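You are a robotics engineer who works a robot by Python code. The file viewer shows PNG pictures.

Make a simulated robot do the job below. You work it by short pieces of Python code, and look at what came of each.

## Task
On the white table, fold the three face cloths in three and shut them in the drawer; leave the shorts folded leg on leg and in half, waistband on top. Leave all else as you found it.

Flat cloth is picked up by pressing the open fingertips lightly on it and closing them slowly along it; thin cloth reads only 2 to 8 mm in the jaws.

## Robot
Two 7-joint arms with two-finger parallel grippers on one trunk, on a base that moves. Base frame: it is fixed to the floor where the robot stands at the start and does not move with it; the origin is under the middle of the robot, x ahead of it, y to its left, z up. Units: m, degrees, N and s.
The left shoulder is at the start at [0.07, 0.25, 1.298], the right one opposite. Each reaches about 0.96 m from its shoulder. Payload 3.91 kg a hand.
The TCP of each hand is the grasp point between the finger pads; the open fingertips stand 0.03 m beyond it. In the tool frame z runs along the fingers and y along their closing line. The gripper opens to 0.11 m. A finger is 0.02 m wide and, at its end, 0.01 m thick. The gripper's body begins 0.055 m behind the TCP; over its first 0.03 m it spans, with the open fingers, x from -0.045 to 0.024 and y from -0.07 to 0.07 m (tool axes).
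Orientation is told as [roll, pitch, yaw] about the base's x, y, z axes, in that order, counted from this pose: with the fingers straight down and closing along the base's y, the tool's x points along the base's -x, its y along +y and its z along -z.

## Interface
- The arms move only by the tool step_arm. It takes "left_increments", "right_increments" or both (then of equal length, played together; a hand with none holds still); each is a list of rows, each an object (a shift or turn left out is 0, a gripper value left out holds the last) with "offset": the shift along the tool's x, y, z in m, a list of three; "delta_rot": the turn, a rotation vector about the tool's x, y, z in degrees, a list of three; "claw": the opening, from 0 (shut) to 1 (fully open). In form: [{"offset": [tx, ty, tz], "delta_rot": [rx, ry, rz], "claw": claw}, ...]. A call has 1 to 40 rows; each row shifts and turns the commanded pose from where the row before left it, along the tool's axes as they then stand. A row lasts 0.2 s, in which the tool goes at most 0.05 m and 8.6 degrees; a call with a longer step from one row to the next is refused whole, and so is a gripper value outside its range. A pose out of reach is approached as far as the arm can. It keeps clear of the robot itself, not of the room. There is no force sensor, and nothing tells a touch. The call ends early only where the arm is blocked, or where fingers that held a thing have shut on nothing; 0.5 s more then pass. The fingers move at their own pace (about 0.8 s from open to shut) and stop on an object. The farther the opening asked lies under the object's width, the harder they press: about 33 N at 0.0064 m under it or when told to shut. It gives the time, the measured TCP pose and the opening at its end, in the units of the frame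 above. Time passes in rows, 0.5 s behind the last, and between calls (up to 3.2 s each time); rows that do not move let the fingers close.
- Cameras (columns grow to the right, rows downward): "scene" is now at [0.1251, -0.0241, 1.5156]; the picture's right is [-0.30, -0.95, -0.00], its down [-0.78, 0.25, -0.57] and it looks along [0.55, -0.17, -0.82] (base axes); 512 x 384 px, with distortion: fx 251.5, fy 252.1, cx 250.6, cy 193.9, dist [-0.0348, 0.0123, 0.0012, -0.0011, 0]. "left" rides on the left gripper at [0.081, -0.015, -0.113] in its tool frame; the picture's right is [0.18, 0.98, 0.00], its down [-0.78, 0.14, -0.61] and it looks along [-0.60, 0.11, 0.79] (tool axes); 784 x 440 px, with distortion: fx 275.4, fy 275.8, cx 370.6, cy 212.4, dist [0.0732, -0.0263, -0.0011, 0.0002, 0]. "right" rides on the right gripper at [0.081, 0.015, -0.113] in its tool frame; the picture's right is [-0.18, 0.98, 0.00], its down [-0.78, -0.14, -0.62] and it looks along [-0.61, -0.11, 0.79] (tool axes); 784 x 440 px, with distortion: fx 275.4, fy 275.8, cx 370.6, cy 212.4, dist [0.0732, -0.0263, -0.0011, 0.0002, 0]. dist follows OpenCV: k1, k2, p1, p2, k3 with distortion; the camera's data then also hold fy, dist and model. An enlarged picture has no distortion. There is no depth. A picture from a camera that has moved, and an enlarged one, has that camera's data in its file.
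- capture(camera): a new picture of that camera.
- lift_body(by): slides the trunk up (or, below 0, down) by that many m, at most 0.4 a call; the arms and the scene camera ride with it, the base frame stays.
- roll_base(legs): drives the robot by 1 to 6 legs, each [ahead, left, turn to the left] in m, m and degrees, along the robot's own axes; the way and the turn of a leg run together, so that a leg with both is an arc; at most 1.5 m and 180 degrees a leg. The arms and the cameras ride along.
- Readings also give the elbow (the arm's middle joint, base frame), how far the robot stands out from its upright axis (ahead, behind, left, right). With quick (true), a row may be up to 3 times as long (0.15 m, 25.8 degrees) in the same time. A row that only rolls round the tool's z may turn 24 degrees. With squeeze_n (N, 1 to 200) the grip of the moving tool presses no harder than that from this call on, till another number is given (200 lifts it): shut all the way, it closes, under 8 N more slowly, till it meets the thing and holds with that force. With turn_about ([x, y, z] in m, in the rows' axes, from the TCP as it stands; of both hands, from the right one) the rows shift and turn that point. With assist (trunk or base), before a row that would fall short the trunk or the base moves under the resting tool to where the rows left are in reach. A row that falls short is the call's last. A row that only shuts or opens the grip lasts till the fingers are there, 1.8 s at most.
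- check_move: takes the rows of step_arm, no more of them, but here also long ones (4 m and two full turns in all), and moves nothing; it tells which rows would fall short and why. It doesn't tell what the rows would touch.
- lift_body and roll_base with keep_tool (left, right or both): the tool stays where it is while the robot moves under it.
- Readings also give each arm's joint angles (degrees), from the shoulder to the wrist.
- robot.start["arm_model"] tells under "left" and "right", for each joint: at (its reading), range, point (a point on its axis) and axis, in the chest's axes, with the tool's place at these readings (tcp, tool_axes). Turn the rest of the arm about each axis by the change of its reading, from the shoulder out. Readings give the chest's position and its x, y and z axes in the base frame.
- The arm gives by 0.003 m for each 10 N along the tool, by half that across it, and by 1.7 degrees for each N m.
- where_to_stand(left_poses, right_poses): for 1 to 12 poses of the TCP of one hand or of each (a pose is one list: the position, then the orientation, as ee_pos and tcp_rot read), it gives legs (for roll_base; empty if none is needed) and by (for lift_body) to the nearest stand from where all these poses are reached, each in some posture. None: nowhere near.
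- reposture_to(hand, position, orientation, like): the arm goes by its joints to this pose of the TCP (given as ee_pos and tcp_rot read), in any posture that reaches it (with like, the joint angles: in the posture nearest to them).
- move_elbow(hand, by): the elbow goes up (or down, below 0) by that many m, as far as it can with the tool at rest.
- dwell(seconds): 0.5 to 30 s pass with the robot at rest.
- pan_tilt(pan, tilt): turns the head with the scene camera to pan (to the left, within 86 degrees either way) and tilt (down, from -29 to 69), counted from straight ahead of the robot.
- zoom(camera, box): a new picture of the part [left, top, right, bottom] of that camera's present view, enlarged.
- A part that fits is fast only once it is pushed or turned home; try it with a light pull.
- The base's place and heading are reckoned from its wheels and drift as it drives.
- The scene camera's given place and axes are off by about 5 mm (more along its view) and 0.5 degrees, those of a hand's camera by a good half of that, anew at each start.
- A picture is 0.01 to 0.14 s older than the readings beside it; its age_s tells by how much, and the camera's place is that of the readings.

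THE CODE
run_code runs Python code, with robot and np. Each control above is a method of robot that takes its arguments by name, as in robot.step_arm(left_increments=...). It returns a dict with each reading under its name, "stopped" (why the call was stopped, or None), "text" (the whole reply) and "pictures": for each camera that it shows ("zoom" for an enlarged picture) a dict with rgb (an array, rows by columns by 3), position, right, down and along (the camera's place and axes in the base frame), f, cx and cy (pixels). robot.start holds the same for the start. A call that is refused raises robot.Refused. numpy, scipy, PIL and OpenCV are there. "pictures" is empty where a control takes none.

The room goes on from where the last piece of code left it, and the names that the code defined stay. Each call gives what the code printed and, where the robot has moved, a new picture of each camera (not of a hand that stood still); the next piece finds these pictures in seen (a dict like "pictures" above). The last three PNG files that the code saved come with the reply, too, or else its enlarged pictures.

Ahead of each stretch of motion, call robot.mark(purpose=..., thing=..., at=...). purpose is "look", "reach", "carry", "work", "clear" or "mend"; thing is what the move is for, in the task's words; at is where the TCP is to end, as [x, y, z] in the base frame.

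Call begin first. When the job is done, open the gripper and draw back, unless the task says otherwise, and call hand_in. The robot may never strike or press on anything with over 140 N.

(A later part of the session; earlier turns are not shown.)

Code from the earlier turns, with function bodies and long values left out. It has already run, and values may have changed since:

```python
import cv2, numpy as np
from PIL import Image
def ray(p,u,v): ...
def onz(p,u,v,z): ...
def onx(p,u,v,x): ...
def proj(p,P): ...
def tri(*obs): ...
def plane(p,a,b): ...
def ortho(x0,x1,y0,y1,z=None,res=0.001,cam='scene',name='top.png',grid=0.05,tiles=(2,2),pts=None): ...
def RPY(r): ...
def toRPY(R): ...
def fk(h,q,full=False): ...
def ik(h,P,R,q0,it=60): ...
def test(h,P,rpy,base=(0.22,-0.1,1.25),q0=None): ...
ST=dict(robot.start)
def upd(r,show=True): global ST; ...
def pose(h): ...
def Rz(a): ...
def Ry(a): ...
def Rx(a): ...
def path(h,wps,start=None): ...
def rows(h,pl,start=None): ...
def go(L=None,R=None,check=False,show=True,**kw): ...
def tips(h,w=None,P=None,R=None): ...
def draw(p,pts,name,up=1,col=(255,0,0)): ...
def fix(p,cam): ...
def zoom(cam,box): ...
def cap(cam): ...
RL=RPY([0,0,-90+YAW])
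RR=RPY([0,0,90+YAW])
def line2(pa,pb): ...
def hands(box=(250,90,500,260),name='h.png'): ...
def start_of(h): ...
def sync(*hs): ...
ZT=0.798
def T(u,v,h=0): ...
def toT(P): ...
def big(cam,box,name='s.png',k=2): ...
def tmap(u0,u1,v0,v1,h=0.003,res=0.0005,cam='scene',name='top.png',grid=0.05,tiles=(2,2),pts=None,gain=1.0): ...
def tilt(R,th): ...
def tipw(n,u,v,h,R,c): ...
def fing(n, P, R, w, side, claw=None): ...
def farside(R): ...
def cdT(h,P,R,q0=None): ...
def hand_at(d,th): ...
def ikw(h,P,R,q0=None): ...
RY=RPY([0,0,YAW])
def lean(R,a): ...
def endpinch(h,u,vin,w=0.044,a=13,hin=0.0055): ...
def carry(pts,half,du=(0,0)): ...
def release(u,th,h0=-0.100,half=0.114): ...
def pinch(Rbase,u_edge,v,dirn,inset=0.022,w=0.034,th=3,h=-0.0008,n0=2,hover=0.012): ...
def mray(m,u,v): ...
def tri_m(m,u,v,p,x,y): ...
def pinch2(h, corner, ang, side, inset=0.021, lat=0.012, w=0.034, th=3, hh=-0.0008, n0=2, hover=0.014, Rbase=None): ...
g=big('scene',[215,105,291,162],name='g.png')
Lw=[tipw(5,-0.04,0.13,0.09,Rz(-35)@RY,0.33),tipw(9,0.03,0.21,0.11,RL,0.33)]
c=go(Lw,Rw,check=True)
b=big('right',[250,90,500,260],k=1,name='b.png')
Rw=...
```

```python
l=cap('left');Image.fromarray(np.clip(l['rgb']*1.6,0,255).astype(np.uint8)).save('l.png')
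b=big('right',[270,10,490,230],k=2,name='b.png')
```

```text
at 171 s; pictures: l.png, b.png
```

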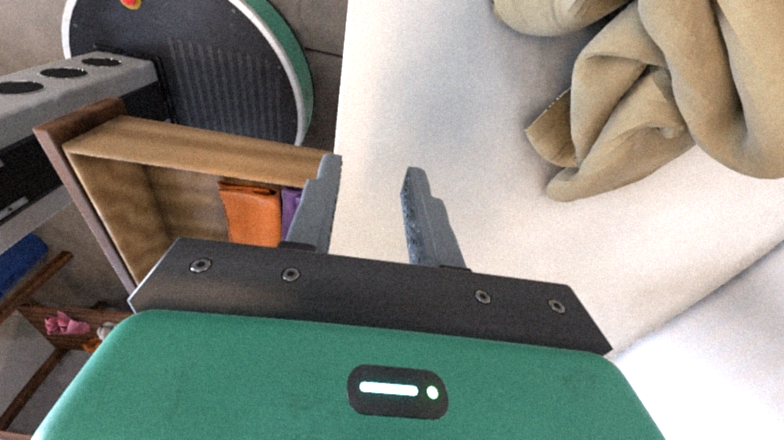

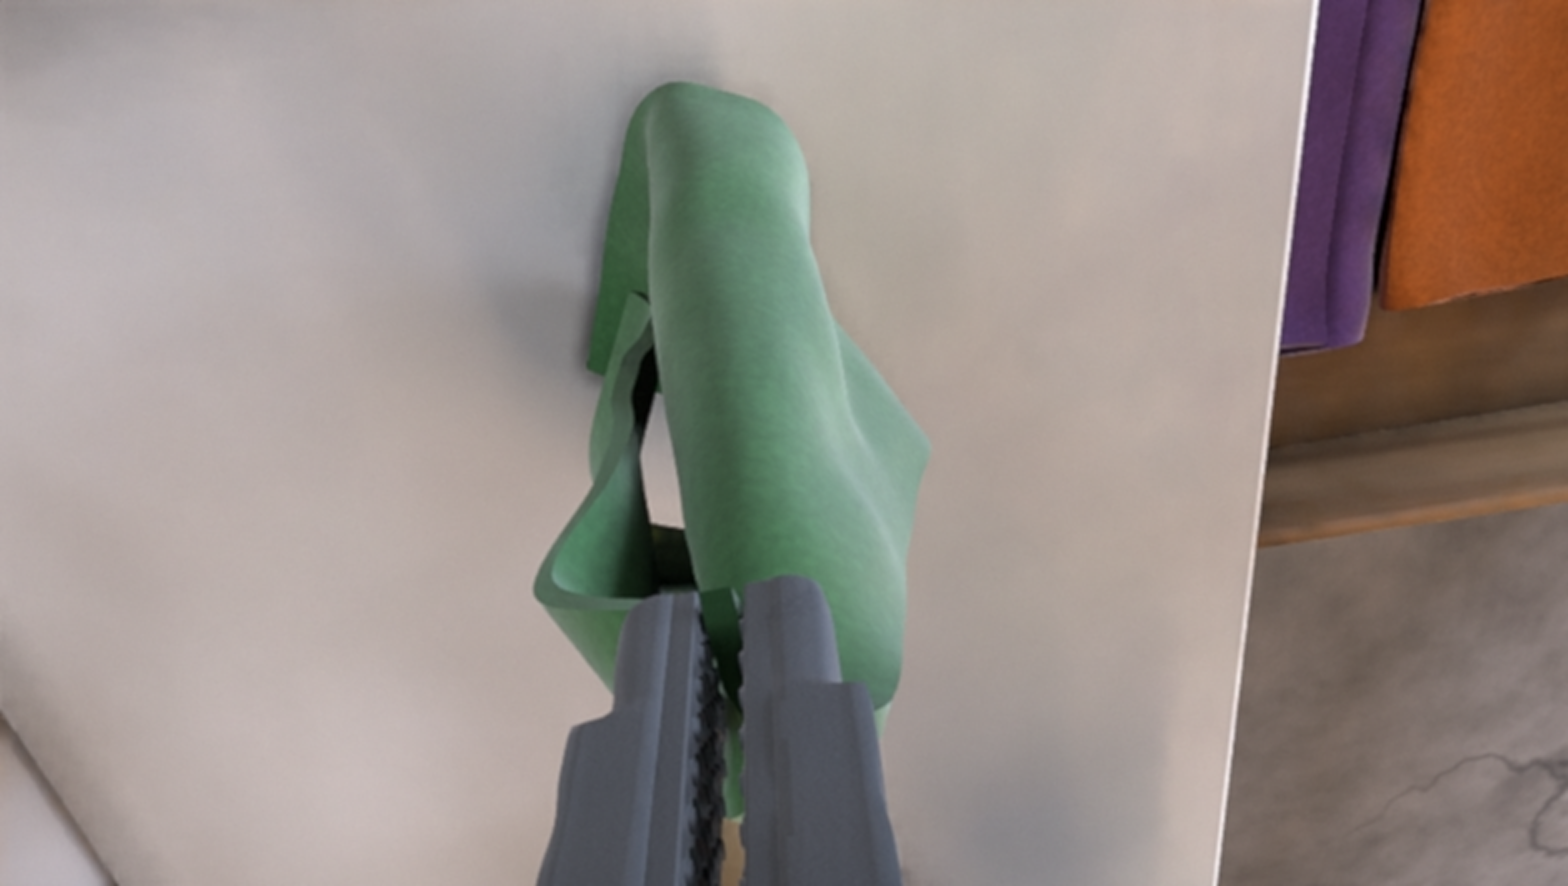

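```python
Rw=[tipw(5,0.115,-0.135,0.365,RR,0)]
Rw2=[tipw(3,0.135,-0.115,0.315,RR,0),tipw(4,0.20,-0.05,0.205,RR,0),tipw(3,0.255,0.005,0.11,tilt(RR,-8),0),tipw(3,0.305,0.055,0.04,tilt(RR,-18),0)]
c=go(None,Rw+Rw2,check=True)
if 'every row' in c['text']:
    r=go(None,Rw)
    s=big('scene',[210,95,370,215])
    b=big('right',[250,0,510,230],k=1,name='b.png')
```

```text
maxstep 0.046 3.3 every row is in reach
stopped: None | t 172.6
  left [0.713, 0.1103, 0.9361] [-0.4, -0.1, -93.7] w 0.0357 q [57.1, 56.2, -80.3, 122.6, 65.3, -84.7, -24.1]
  right [0.7758, -0.2433, 1.1935] [-0.2, 0.1, 86.6] w 0.0048 q [91.6, 33.4, -78.5, 108.9, 95.0, -101.2, -14.0]
  err right [ 0.0015 -0.0013  0.0005]
at 173 s; pictures: scene, right, s.png, b.png
```

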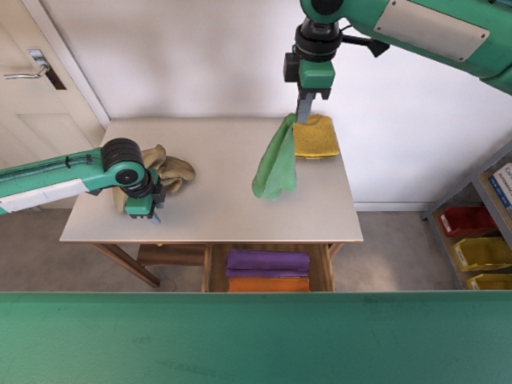

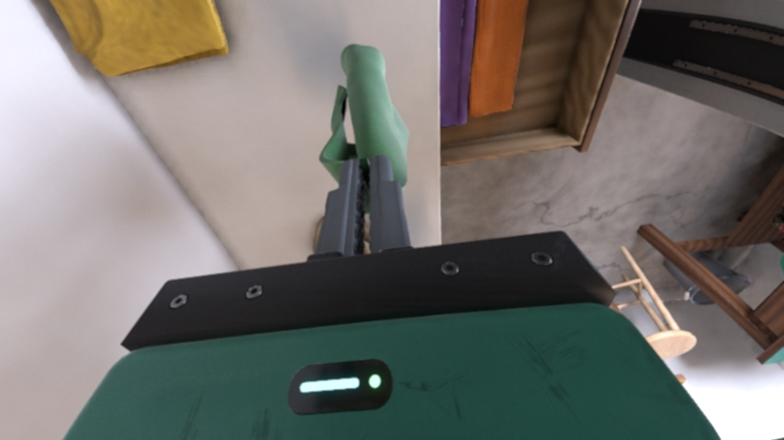

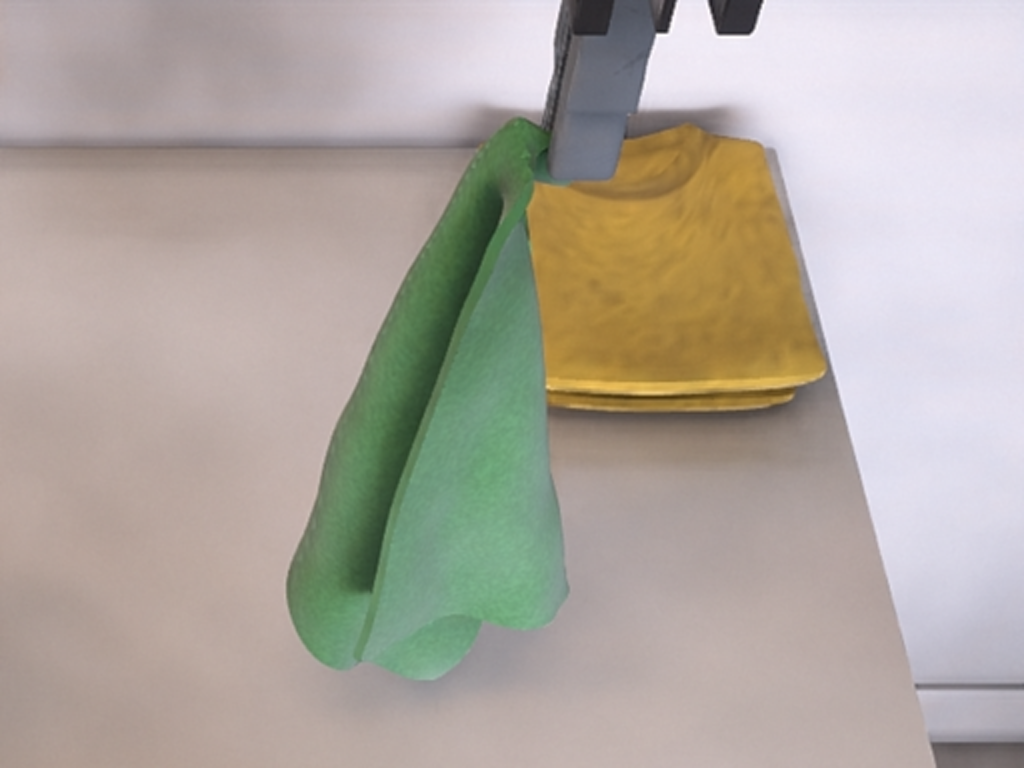

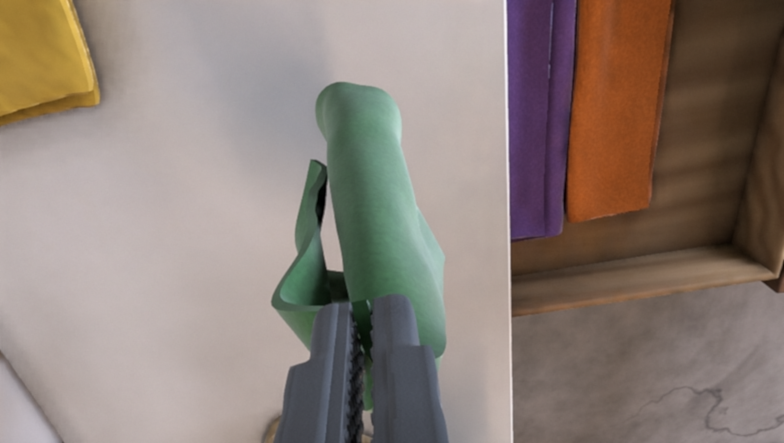

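```python
Rw2=[tipw(3,0.135,-0.122,0.315,RR,0),tipw(4,0.215,-0.065,0.205,RR,0),tipw(3,0.285,-0.012,0.11,tilt(RR,-10),0),tipw(3,0.345,0.03,0.04,tilt(RR,-22),0)]
c=go(None,Rw2,check=True)
if 'every row' in c['text']:
    r=go(None,Rw2)
    m=tmap(-0.03,0.42,-0.24,0.2)
```

```text
maxstep 0.044 4.0 every row is in reach
stopped: None | t 179.3
  left [0.7125, 0.1107, 0.9363] [-0.4, -0.1, -93.8] w 0.0357 q [57.1, 56.1, -80.4, 122.7, 65.2, -84.8, -24.0]
  right [1.0038, -0.0919, 0.8655] [-22.0, 0.3, 86.3] w 0.0045 q [69.5, -2.5, -95.6, 47.9, 56.9, -61.1, -28.4]
  err right [ 0.0008 -0.0009 -0.0003]
at 179 s; pictures: scene, right, top.png
```

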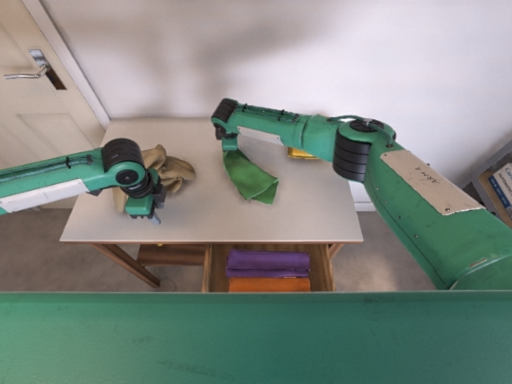

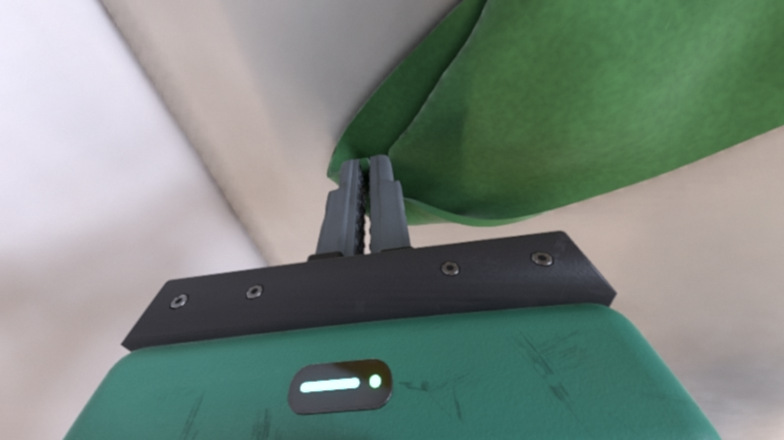

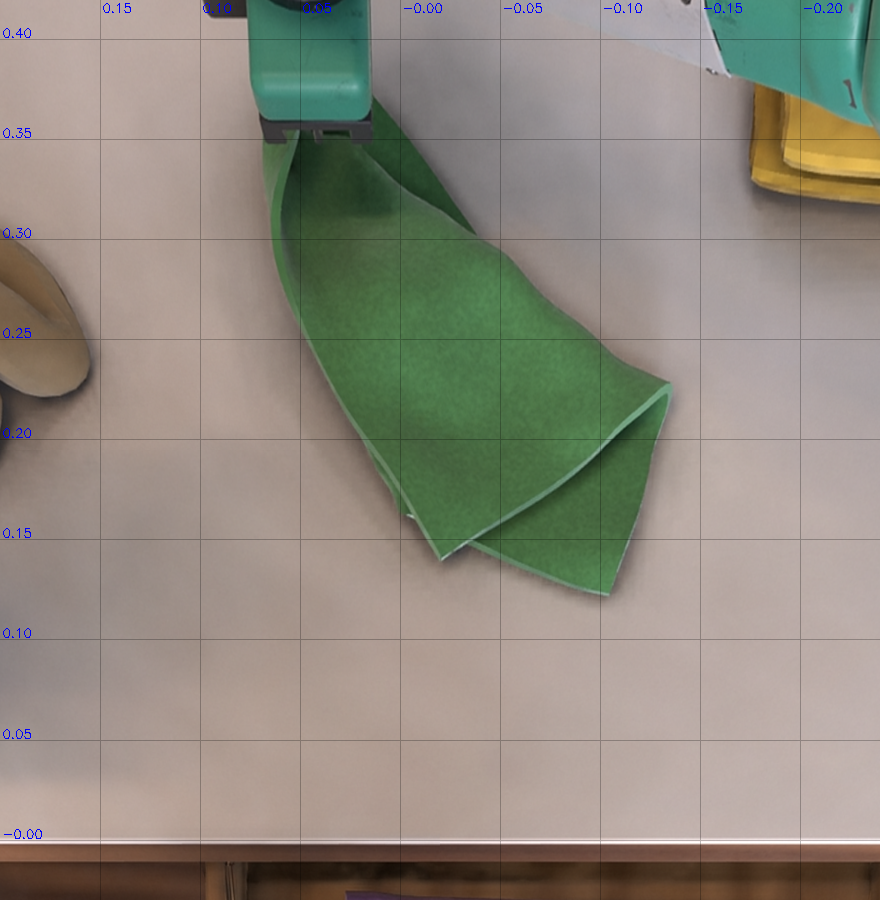

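```python
RRg=Rz(-16)@RY
Rw=[tipw(2,0.345,0.03,0.042,tilt(RR,-22),0.25),tipw(2,0.335,0.015,0.085,tilt(RR,-18),0.3),tipw(5,0.24,-0.14,0.10,Rz(-35)@RR,0.31),tipw(7,0.12,-0.23,0.08,Rz(-90)@RR,0.31)]
Lw=[(6,None,None,None),tipw(10,0.147,-0.025,0.05,Rz(33)@RL,0.31)]
c=go(Lw,Rw,check=True)
if 'every row' in c['text']:
    robot.mark(purpose='reach',thing='green face cloth',at=list(T(0.16,-0.02,0.035)))
    r=go(Lw,Rw)
    a=big('left',[190,40,530,260],k=1)
```

```text
maxstep 0.044 7.9 every row is in reach
stopped: None | t 184.1
  left [0.8133, -0.1336, 0.8771] [-0.2, 0.0, -61.0] w 0.0357 q [57.1, 16.4, -79.6, 86.8, 58.6, -88.2, 10.5]
  right [0.7748, -0.3393, 0.9087] [0.0, -0.1, -3.7] w 0.0336 q [62.2, 44.0, -84.3, 105.2, 66.8, -81.9, 61.9]
  err left [ 0.0002  0.0006 -0.0009]
  err right [ 0.0015 -0.0022  0.0007]
at 184 s; pictures: scene, right, left, s.png
```

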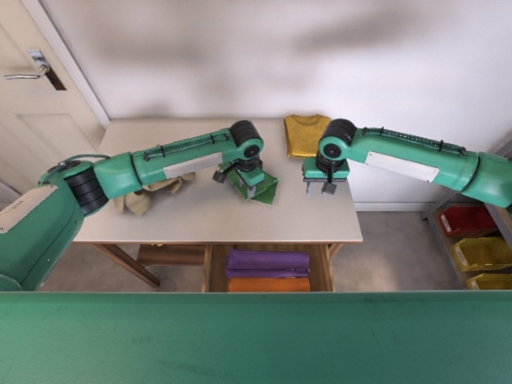

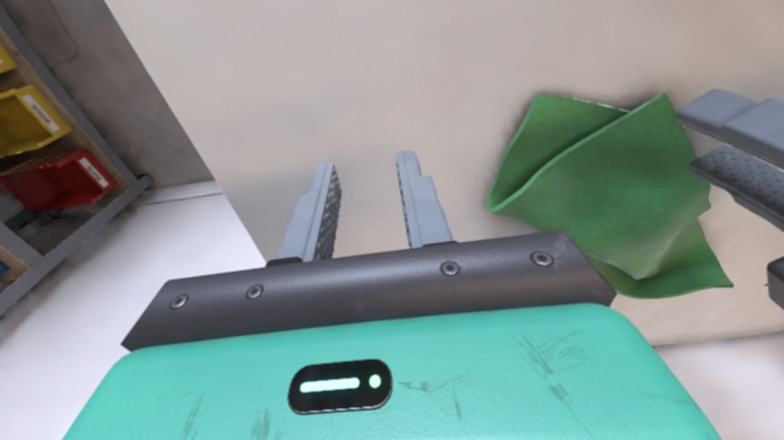

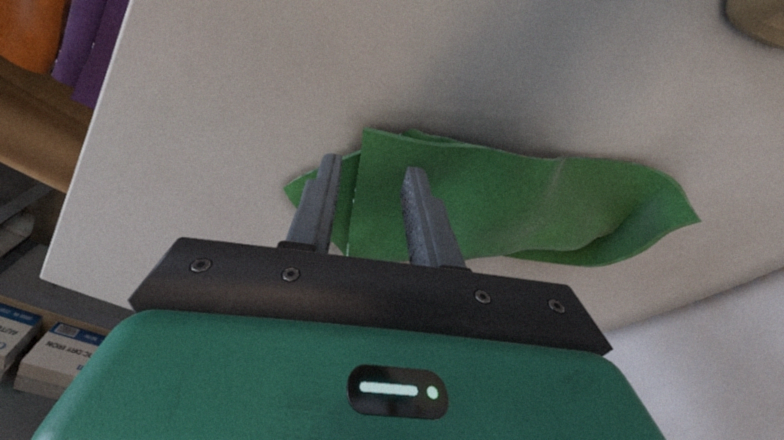

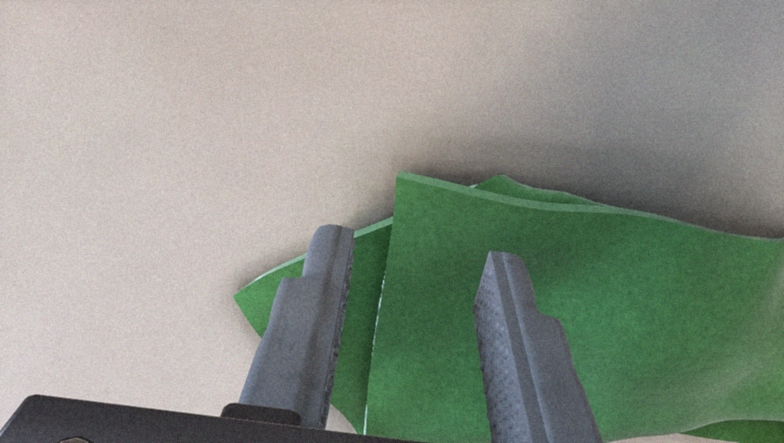

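```python
p=cap('right');X,e=tri((a,400,173),(p,665,94));N=toT(X);print(N,e)
X,e=tri((a,234,296),(p,535,95));Dg=toT(X);print(Dg,e)
Lw=pinch2('left',N,33,-1,inset=0.019,lat=0.011,hh=0.0065,th=2,hover=0.028,w=0.032)
r=go(Lw,None)
a=big('left',[250,90,500,260],k=1)
```

```text
[ 0.1365 -0.0187  0.0097] [0.0025352508090078136, 0.0025352508090077143]
[ 0.123  -0.1032  0.0016] [0.002026144703890013, 0.0020261447038900644]
stopped: None | t 186.4
  left [0.8221, -0.1299, 0.8362] [1.8, -0.1, -60.8] w 0.0041 q [54.9, 15.4, -81.2, 82.3, 54.7, -84.2, 9.0]
  right [0.7747, -0.3393, 0.9084] [0.0, -0.1, -3.7] w 0.0336 q [62.2, 44.0, -84.3, 105.1, 66.8, -81.9, 61.8]
  err left [-0.0003 -0.0009  0.0008]
at 186 s; pictures: scene, left, s.png
```

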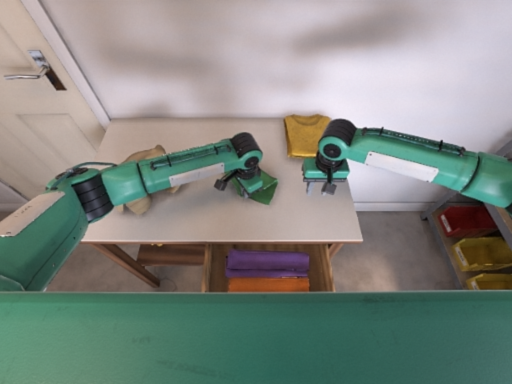

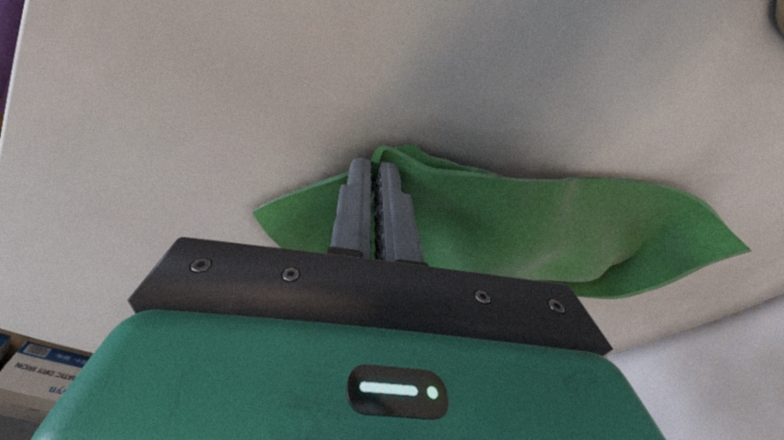

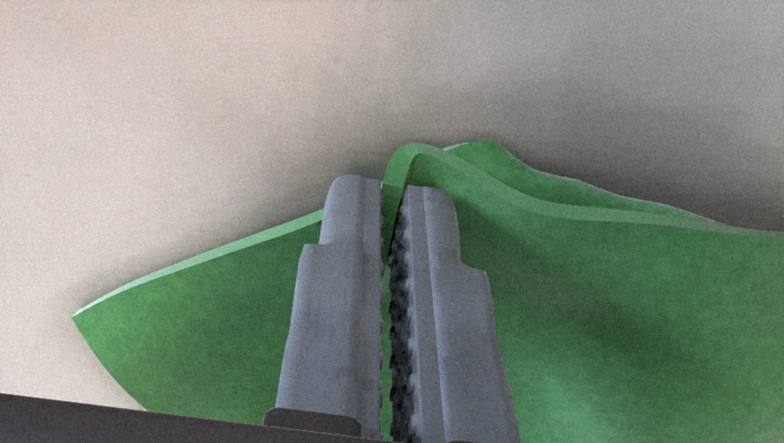

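```python
Lw=[tipw(3,0.165,-0.025,0.075,Rz(28)@RL,0),tipw(4,0.16,0.05,0.135,Rz(12)@RL,0)]
robot.mark(purpose='work',thing='green face cloth',at=list(Lw[-1][1]))
r=go(Lw,None)
m=tmap(0.0,0.40,-0.22,0.2)
b=big('right',[430,20,784,260],k=1,name='b.png')
```

```text
stopped: None | t 188.3
  left [0.8311, -0.0582, 0.9622] [0.0, -0.4, -81.7] w 0.0025 q [64.5, 27.3, -77.8, 96.7, 67.6, -92.0, -11.6]
  right [0.7748, -0.3383, 0.9085] [0.0, -0.1, -3.7] w 0.0336 q [62.2, 44.0, -84.3, 105.2, 66.8, -81.9, 61.9]
  err left [ 0.0003  0.0019 -0.0008]
at 189 s; pictures: scene, left, top.png, b.png
```

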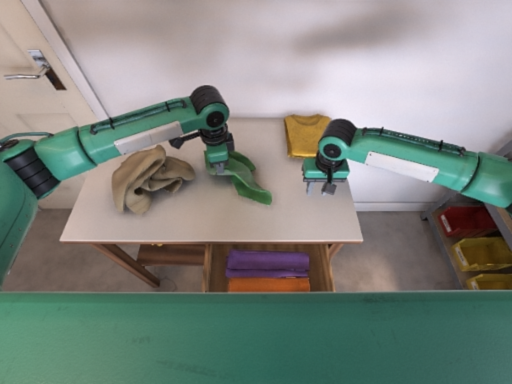

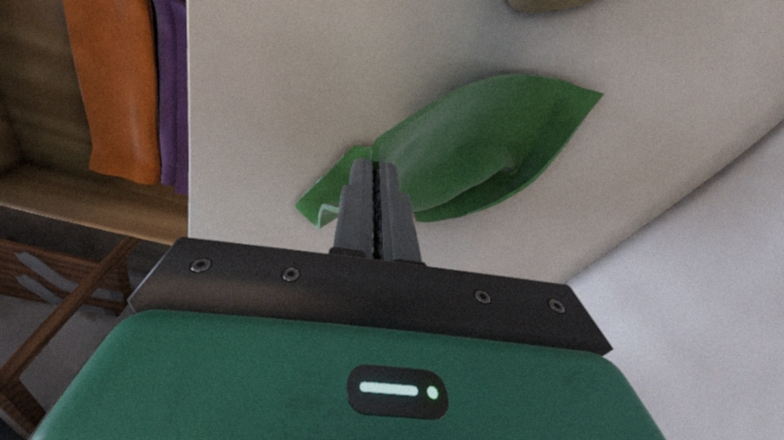

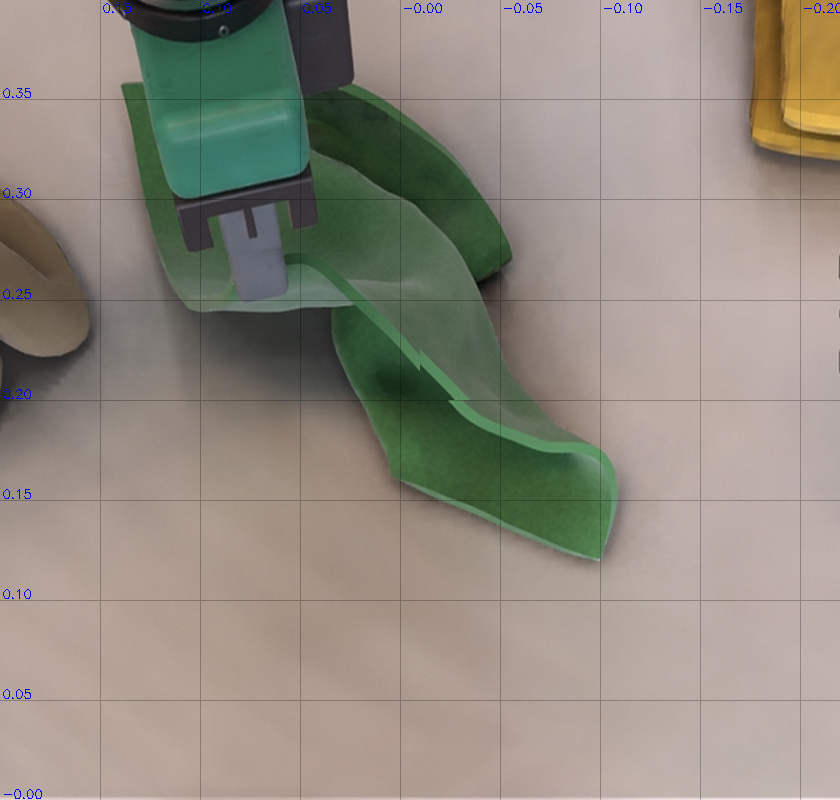

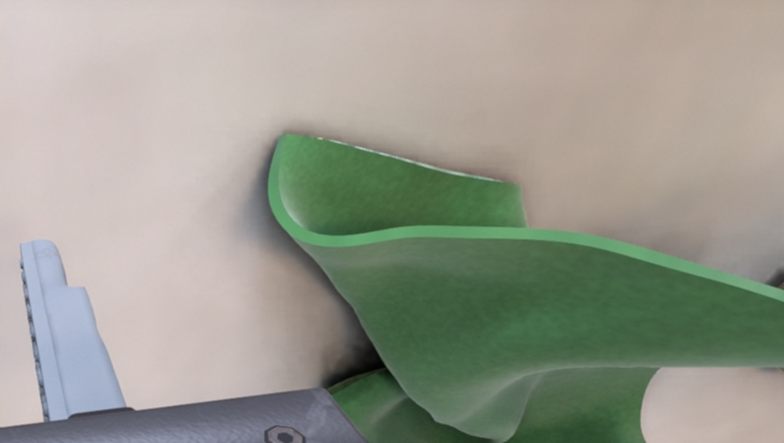

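```python
Dg=toT(onz(b,285,135,ZT+0.003));print(Dg)
Dg=np.array([0.120,-0.100])
RRg=Rz(-18)@RY
Rw=pinch2('right',Dg,72,-1,Rbase=RRg,inset=0.019,lat=0.011,hh=0.0,n0=3,hover=0.018)
Rw=[tipw(4,0.122,-0.125,0.055,RRg,0.31)]+Rw
c=go(None,Rw,check=True)
if 'every row' in c['text']:
    robot.mark(purpose='reach',thing='green face cloth',at=list(Rw[-2][1]))
    r=go(None,Rw)
    b=big('right',[250,90,500,260],k=1,name='b.png')
```

```text
[ 0.1223 -0.0981  0.003 ]
maxstep 0.035 4.5 every row is in reach
stopped: None | t 192.3
  left [0.831, -0.0584, 0.9621] [0.0, -0.3, -81.6] w 0.0025 q [64.5, 27.2, -77.8, 96.7, 67.5, -92.1, -11.5]
  right [0.7992, -0.199, 0.8313] [3.1, 0.1, -21.4] w 0.0041 q [55.4, 24.3, -84.1, 89.8, 58.6, -78.3, 84.0]
  err right [ 0.0018 -0.002   0.0024]
at 192 s; pictures: scene, right, b.png
```

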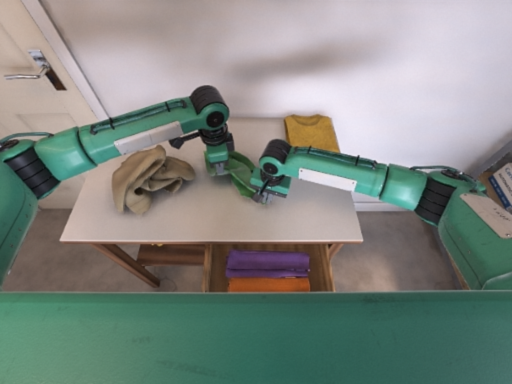

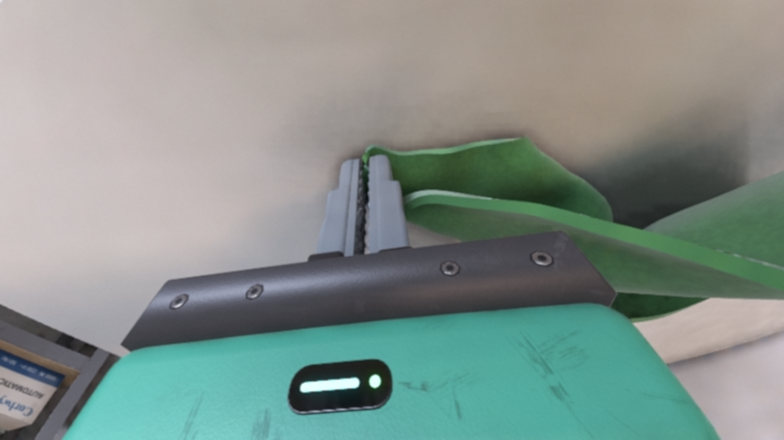

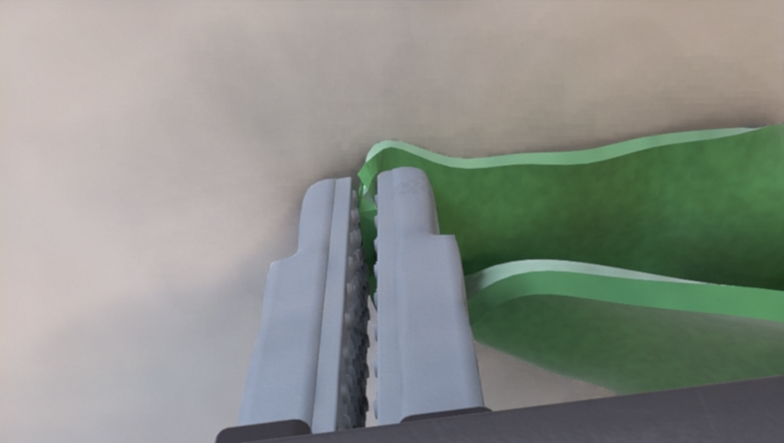

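```python
Lw=[tipw(5,0.175,0.07,0.17,Rz(8)@RL,0),tipw(5,0.21,0.095,0.24,RL,0),tipw(4,0.245,0.110,0.285,RL,0)]
Rw=[tipw(5,0.145,-0.10,0.10,Rz(20)@RY,0),tipw(5,0.20,-0.11,0.22,Rz(58)@RY,0),tipw(4,0.245,-0.113,0.285,RR,0)]
c=go(Lw,Rw,check=True)
if 'every row' in c['text']:
    robot.mark(purpose='work',thing='green face cloth',at=list(Lw[-1][1]))
    r=go(Lw,Rw)
    s=big('scene',[175,85,325,198])
    a,b=hands((220,20,520,260))
```

```text
maxstep 0.029 8.0 every row is in reach
stopped: None | t 195.6
  left [0.9202, -0.0035, 1.1118] [0.0, -0.2, -93.7] w 0.0025 q [77.9, 28.9, -70.9, 86.4, 78.3, -101.9, -35.6]
  right [0.9069, -0.2281, 1.1141] [-0.1, -0.1, 86.2] w 0.0029 q [85.1, 23.2, -81.4, 83.1, 84.5, -95.7, -30.6]
  err left [ 0.0008  0.0021 -0.0012]
  err right [0.0015 0.0001 0.0011]
at 196 s; pictures: scene, right, left, s.png, h.png
```

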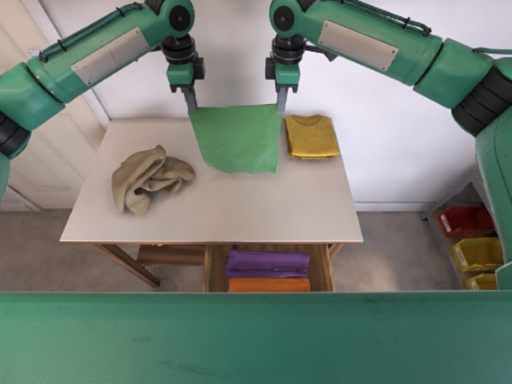

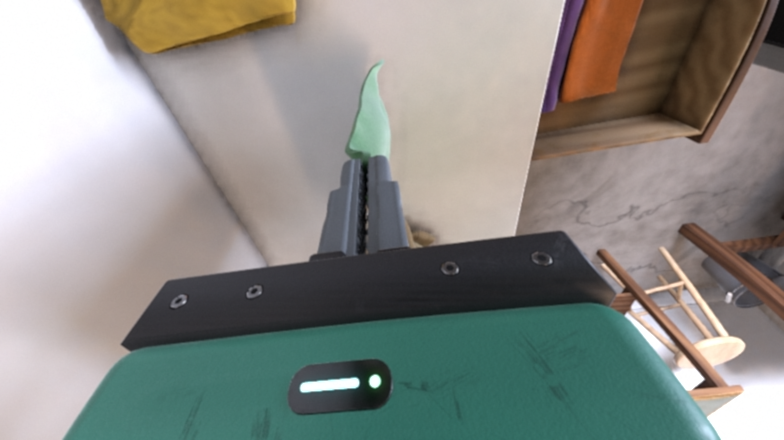

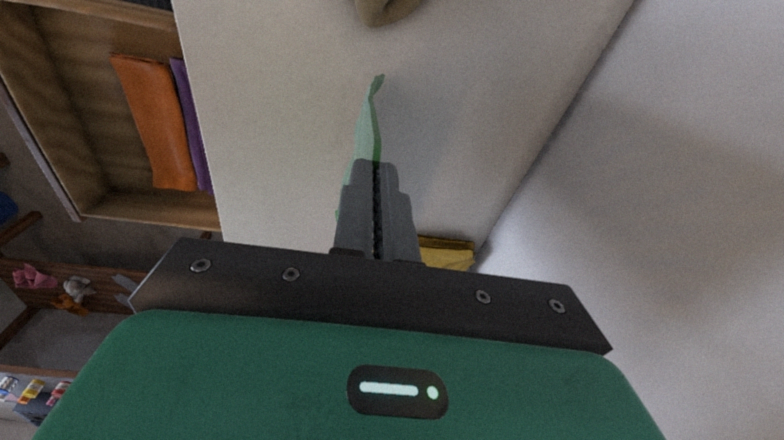

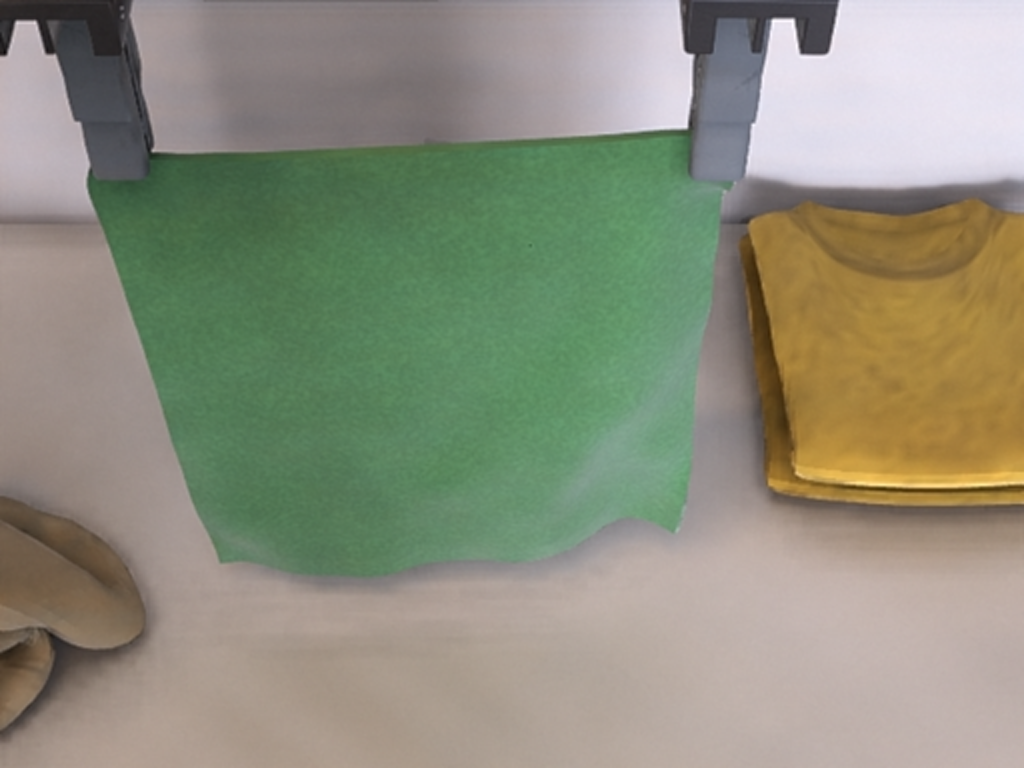

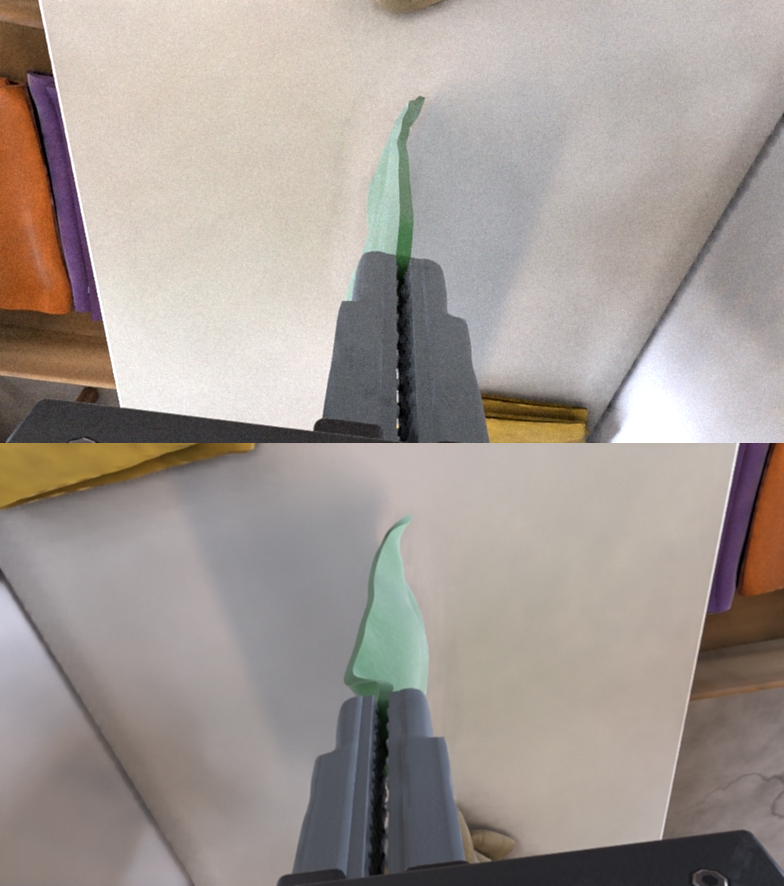

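```python
print(toT(tri((s,221,562),(a,421,97))[0]),toT(tri((s,678,532),(b,408,518-443))[0]))
vl,vr=0.110,-0.111
Lw=[tipw(n,u,vl,h,RL,0) for n,u,h in[(3,0.255,0.245),(5,0.180,0.162),(4,0.102,0.086),(4,0.026,0.018)]]
Rw=[tipw(n,u,vr,h,RR,0) for n,u,h in[(3,0.255,0.233),(5,0.183,0.153),(4,0.109,0.081),(4,0.038,0.018)]]
robot.mark(purpose='work',thing='green face cloth',at=list(Lw[-1][1]))
r=go(Lw,Rw)
m=tmap(-0.03,0.37,-0.22,0.22)
a,b=hands((0,20,784,300))
```

```text
[0.2641 0.1145 0.0217] [ 0.2352 -0.1228  0.0754]
stopped: None | t 199.8
  left [0.7018, 0.0102, 0.8452] [-0.2, -0.5, -93.6] w 0.0025 q [50.3, 39.9, -85.3, 112.7, 54.0, -82.2, -16.1]
  right [0.7013, -0.2141, 0.8467] [0.2, -0.2, 86.6] w 0.0029 q [61.1, 30.5, -97.0, 107.5, 59.1, -77.8, -8.2]
  err left [ 0.0009  0.002  -0.0008]
  err right [ 0.0023 -0.0009  0.0007]
at 200 s; pictures: scene, right, left, top.png, h.png
```

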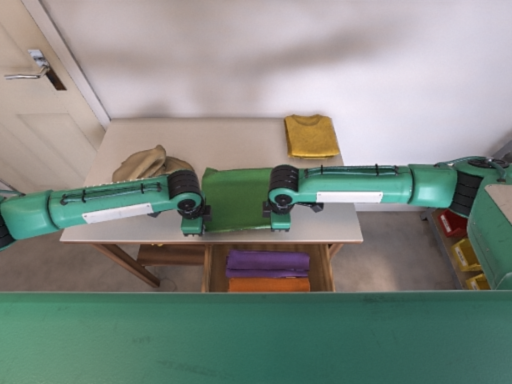

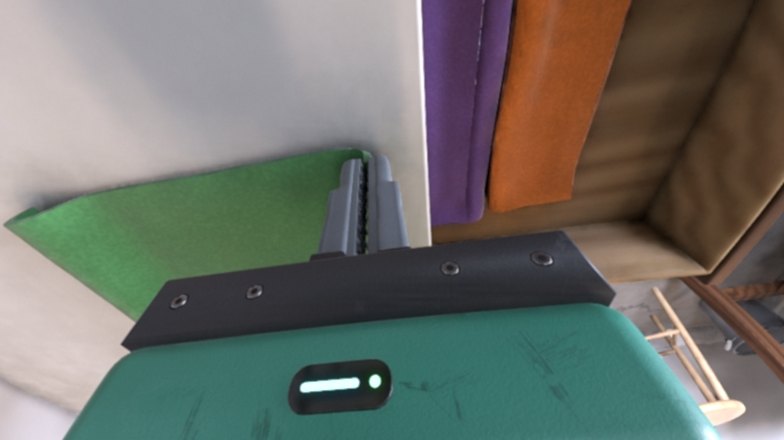

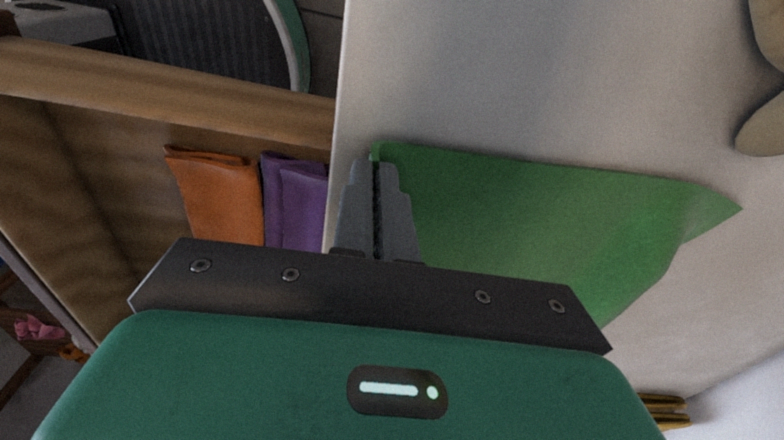

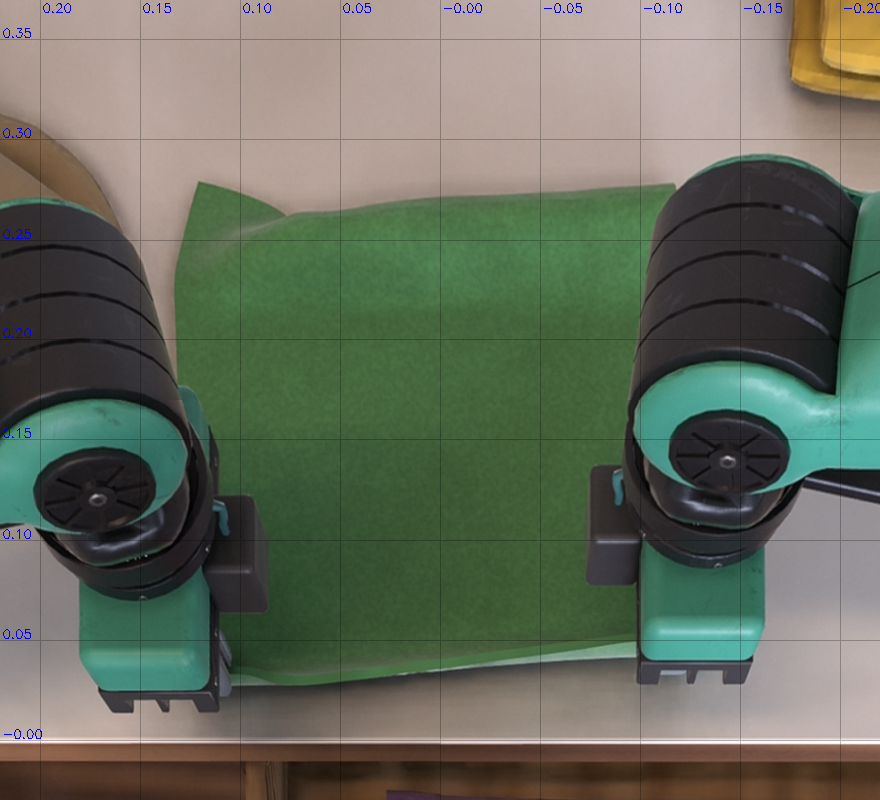

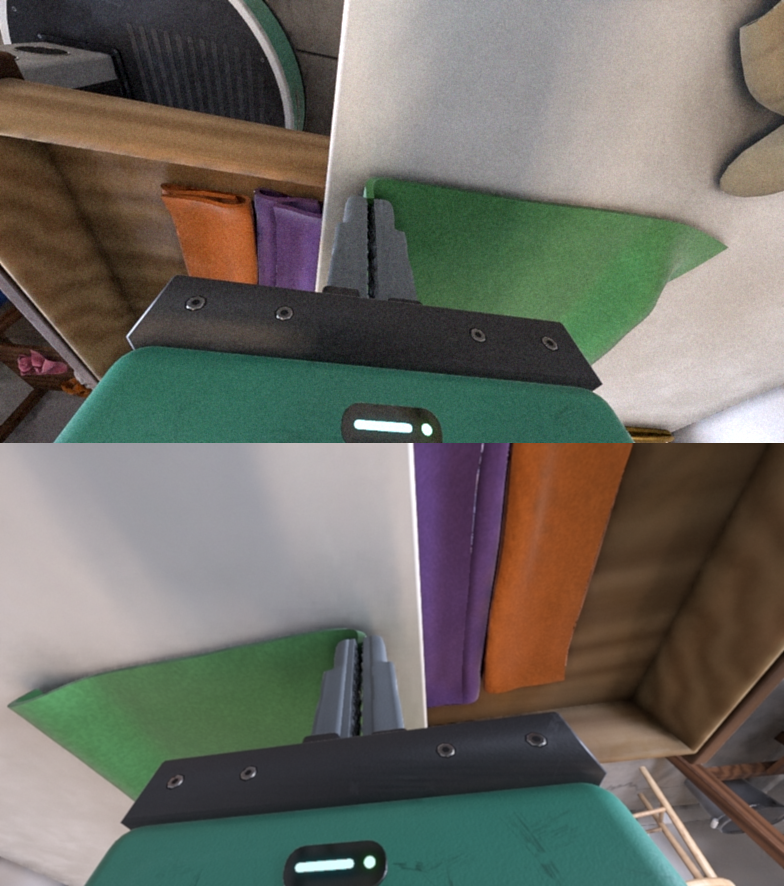

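```python
Lw=[tipw(4,-0.024,vl,0.022,RL,0)];Rw=[tipw(4,-0.016,vr,0.022,RR,0)]
robot.mark(purpose='mend',thing='green face cloth',at=list(Lw[-1][1]))
r=go(Lw,Rw)
m=tmap(-0.05,0.35,-0.22,0.22)
a,b=hands((0,20,784,300))
```

```text
stopped: None | t 201.1
  left [0.6514, 0.0134, 0.8491] [-0.2, -0.5, -93.6] w 0.0025 q [47.6, 41.8, -86.7, 120.1, 50.2, -83.8, -10.7]
  right [0.6463, -0.2112, 0.8501] [0.1, 0.1, 86.5] w 0.0029 q [58.8, 31.7, -98.5, 115.4, 54.7, -80.4, -1.2]
  err left [ 0.0004  0.0021 -0.0009]
  err right [ 0.0012 -0.0014  0.0001]
at 201 s; pictures: scene, right, left, top.png, h.png
```

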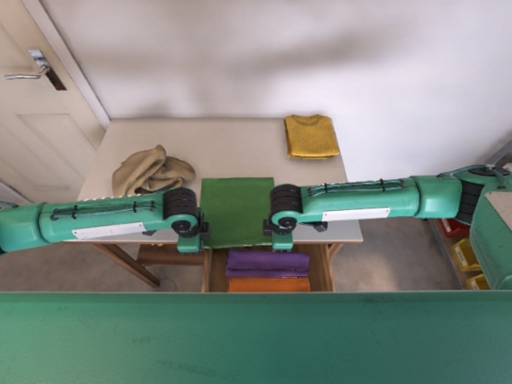

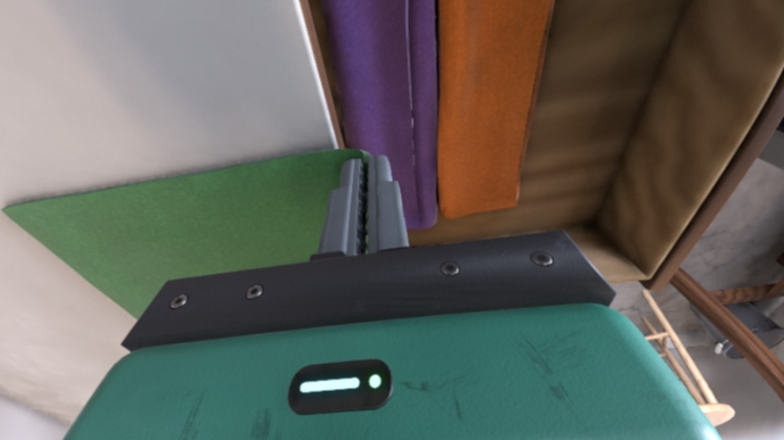

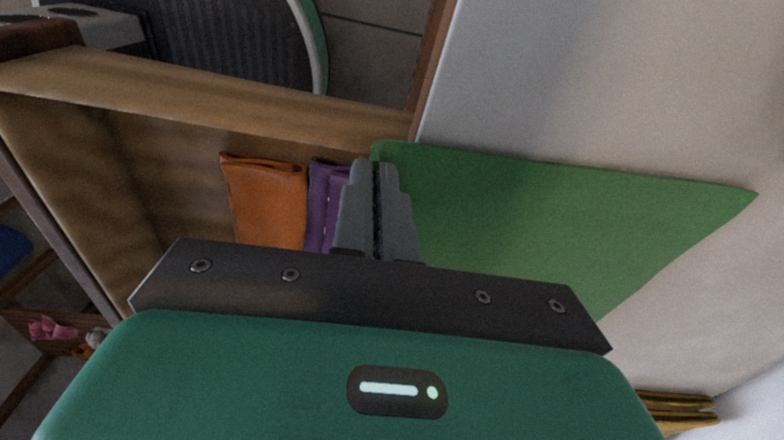

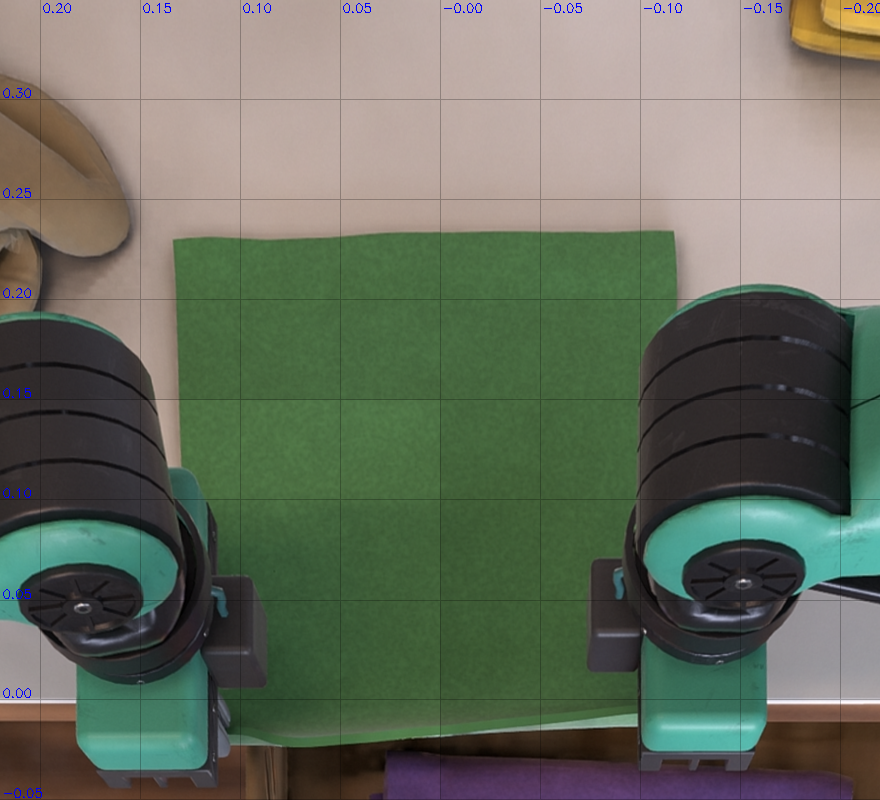

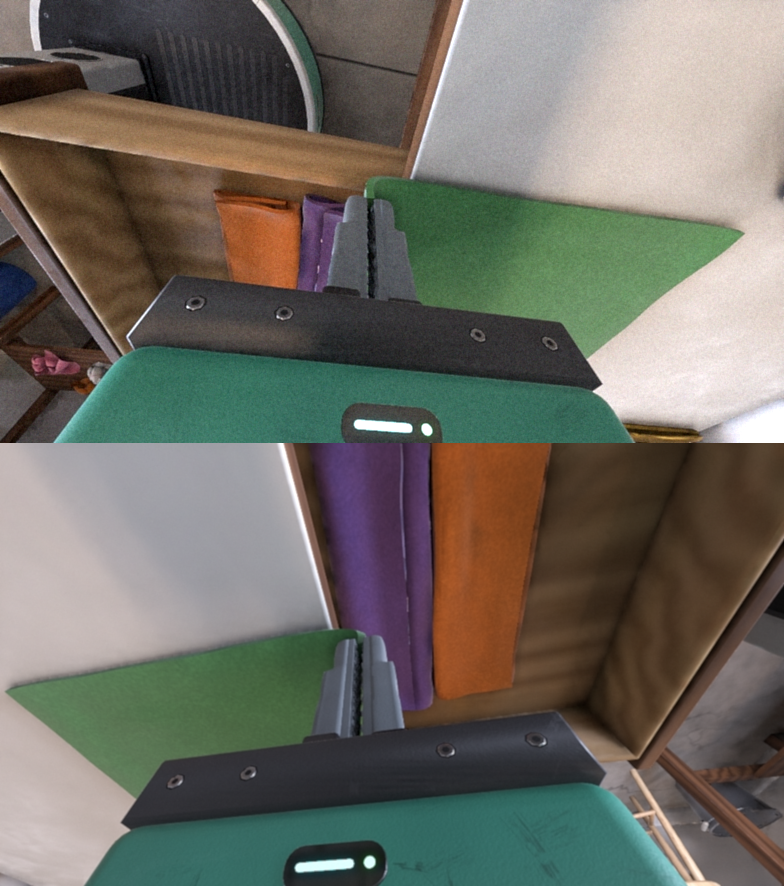

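```python
Lw=[tipw(n,u,v,h,tilt(RL,th),0) for n,u,v,h,th in[(2,0.003,0.110,0.058,5),(2,0.050,0.111,0.075,13),(2,0.095,0.112,0.055,22),(3,0.117,0.113,0.016,28)]]
Rw=[tipw(n,u,v,h,tilt(RR,th),0) for n,u,v,h,th in[(2,0.007,-0.110,0.054,5),(2,0.050,-0.109,0.068,13),(2,0.091,-0.108,0.050,22),(3,0.112,-0.107,0.016,28)]]
robot.mark(purpose='work',thing='green face cloth',at=list(Lw[-1][1]))
r=go(Lw,Rw)
m=tmap(0.0,0.30,-0.2,0.2)
a,b=hands((130,20,630,300))
```

```text
stopped: None | t 203.5
  left [0.8061, 0.0062, 0.8393] [-28.1, -0.2, -93.7] w 0.0025 q [56.7, 26.0, -80.2, 75.1, 83.4, -95.8, -41.8]
  right [0.7888, -0.2151, 0.8417] [27.9, 0.2, 86.4] w 0.0029 q [62.4, 19.0, -89.7, 72.3, 89.9, -90.4, -36.6]
  err left [ 0.0002  0.0017 -0.0012]
  err right [ 0.0017 -0.0004  0.0012]
at 204 s; pictures: scene, right, left, top.png, h.png
```

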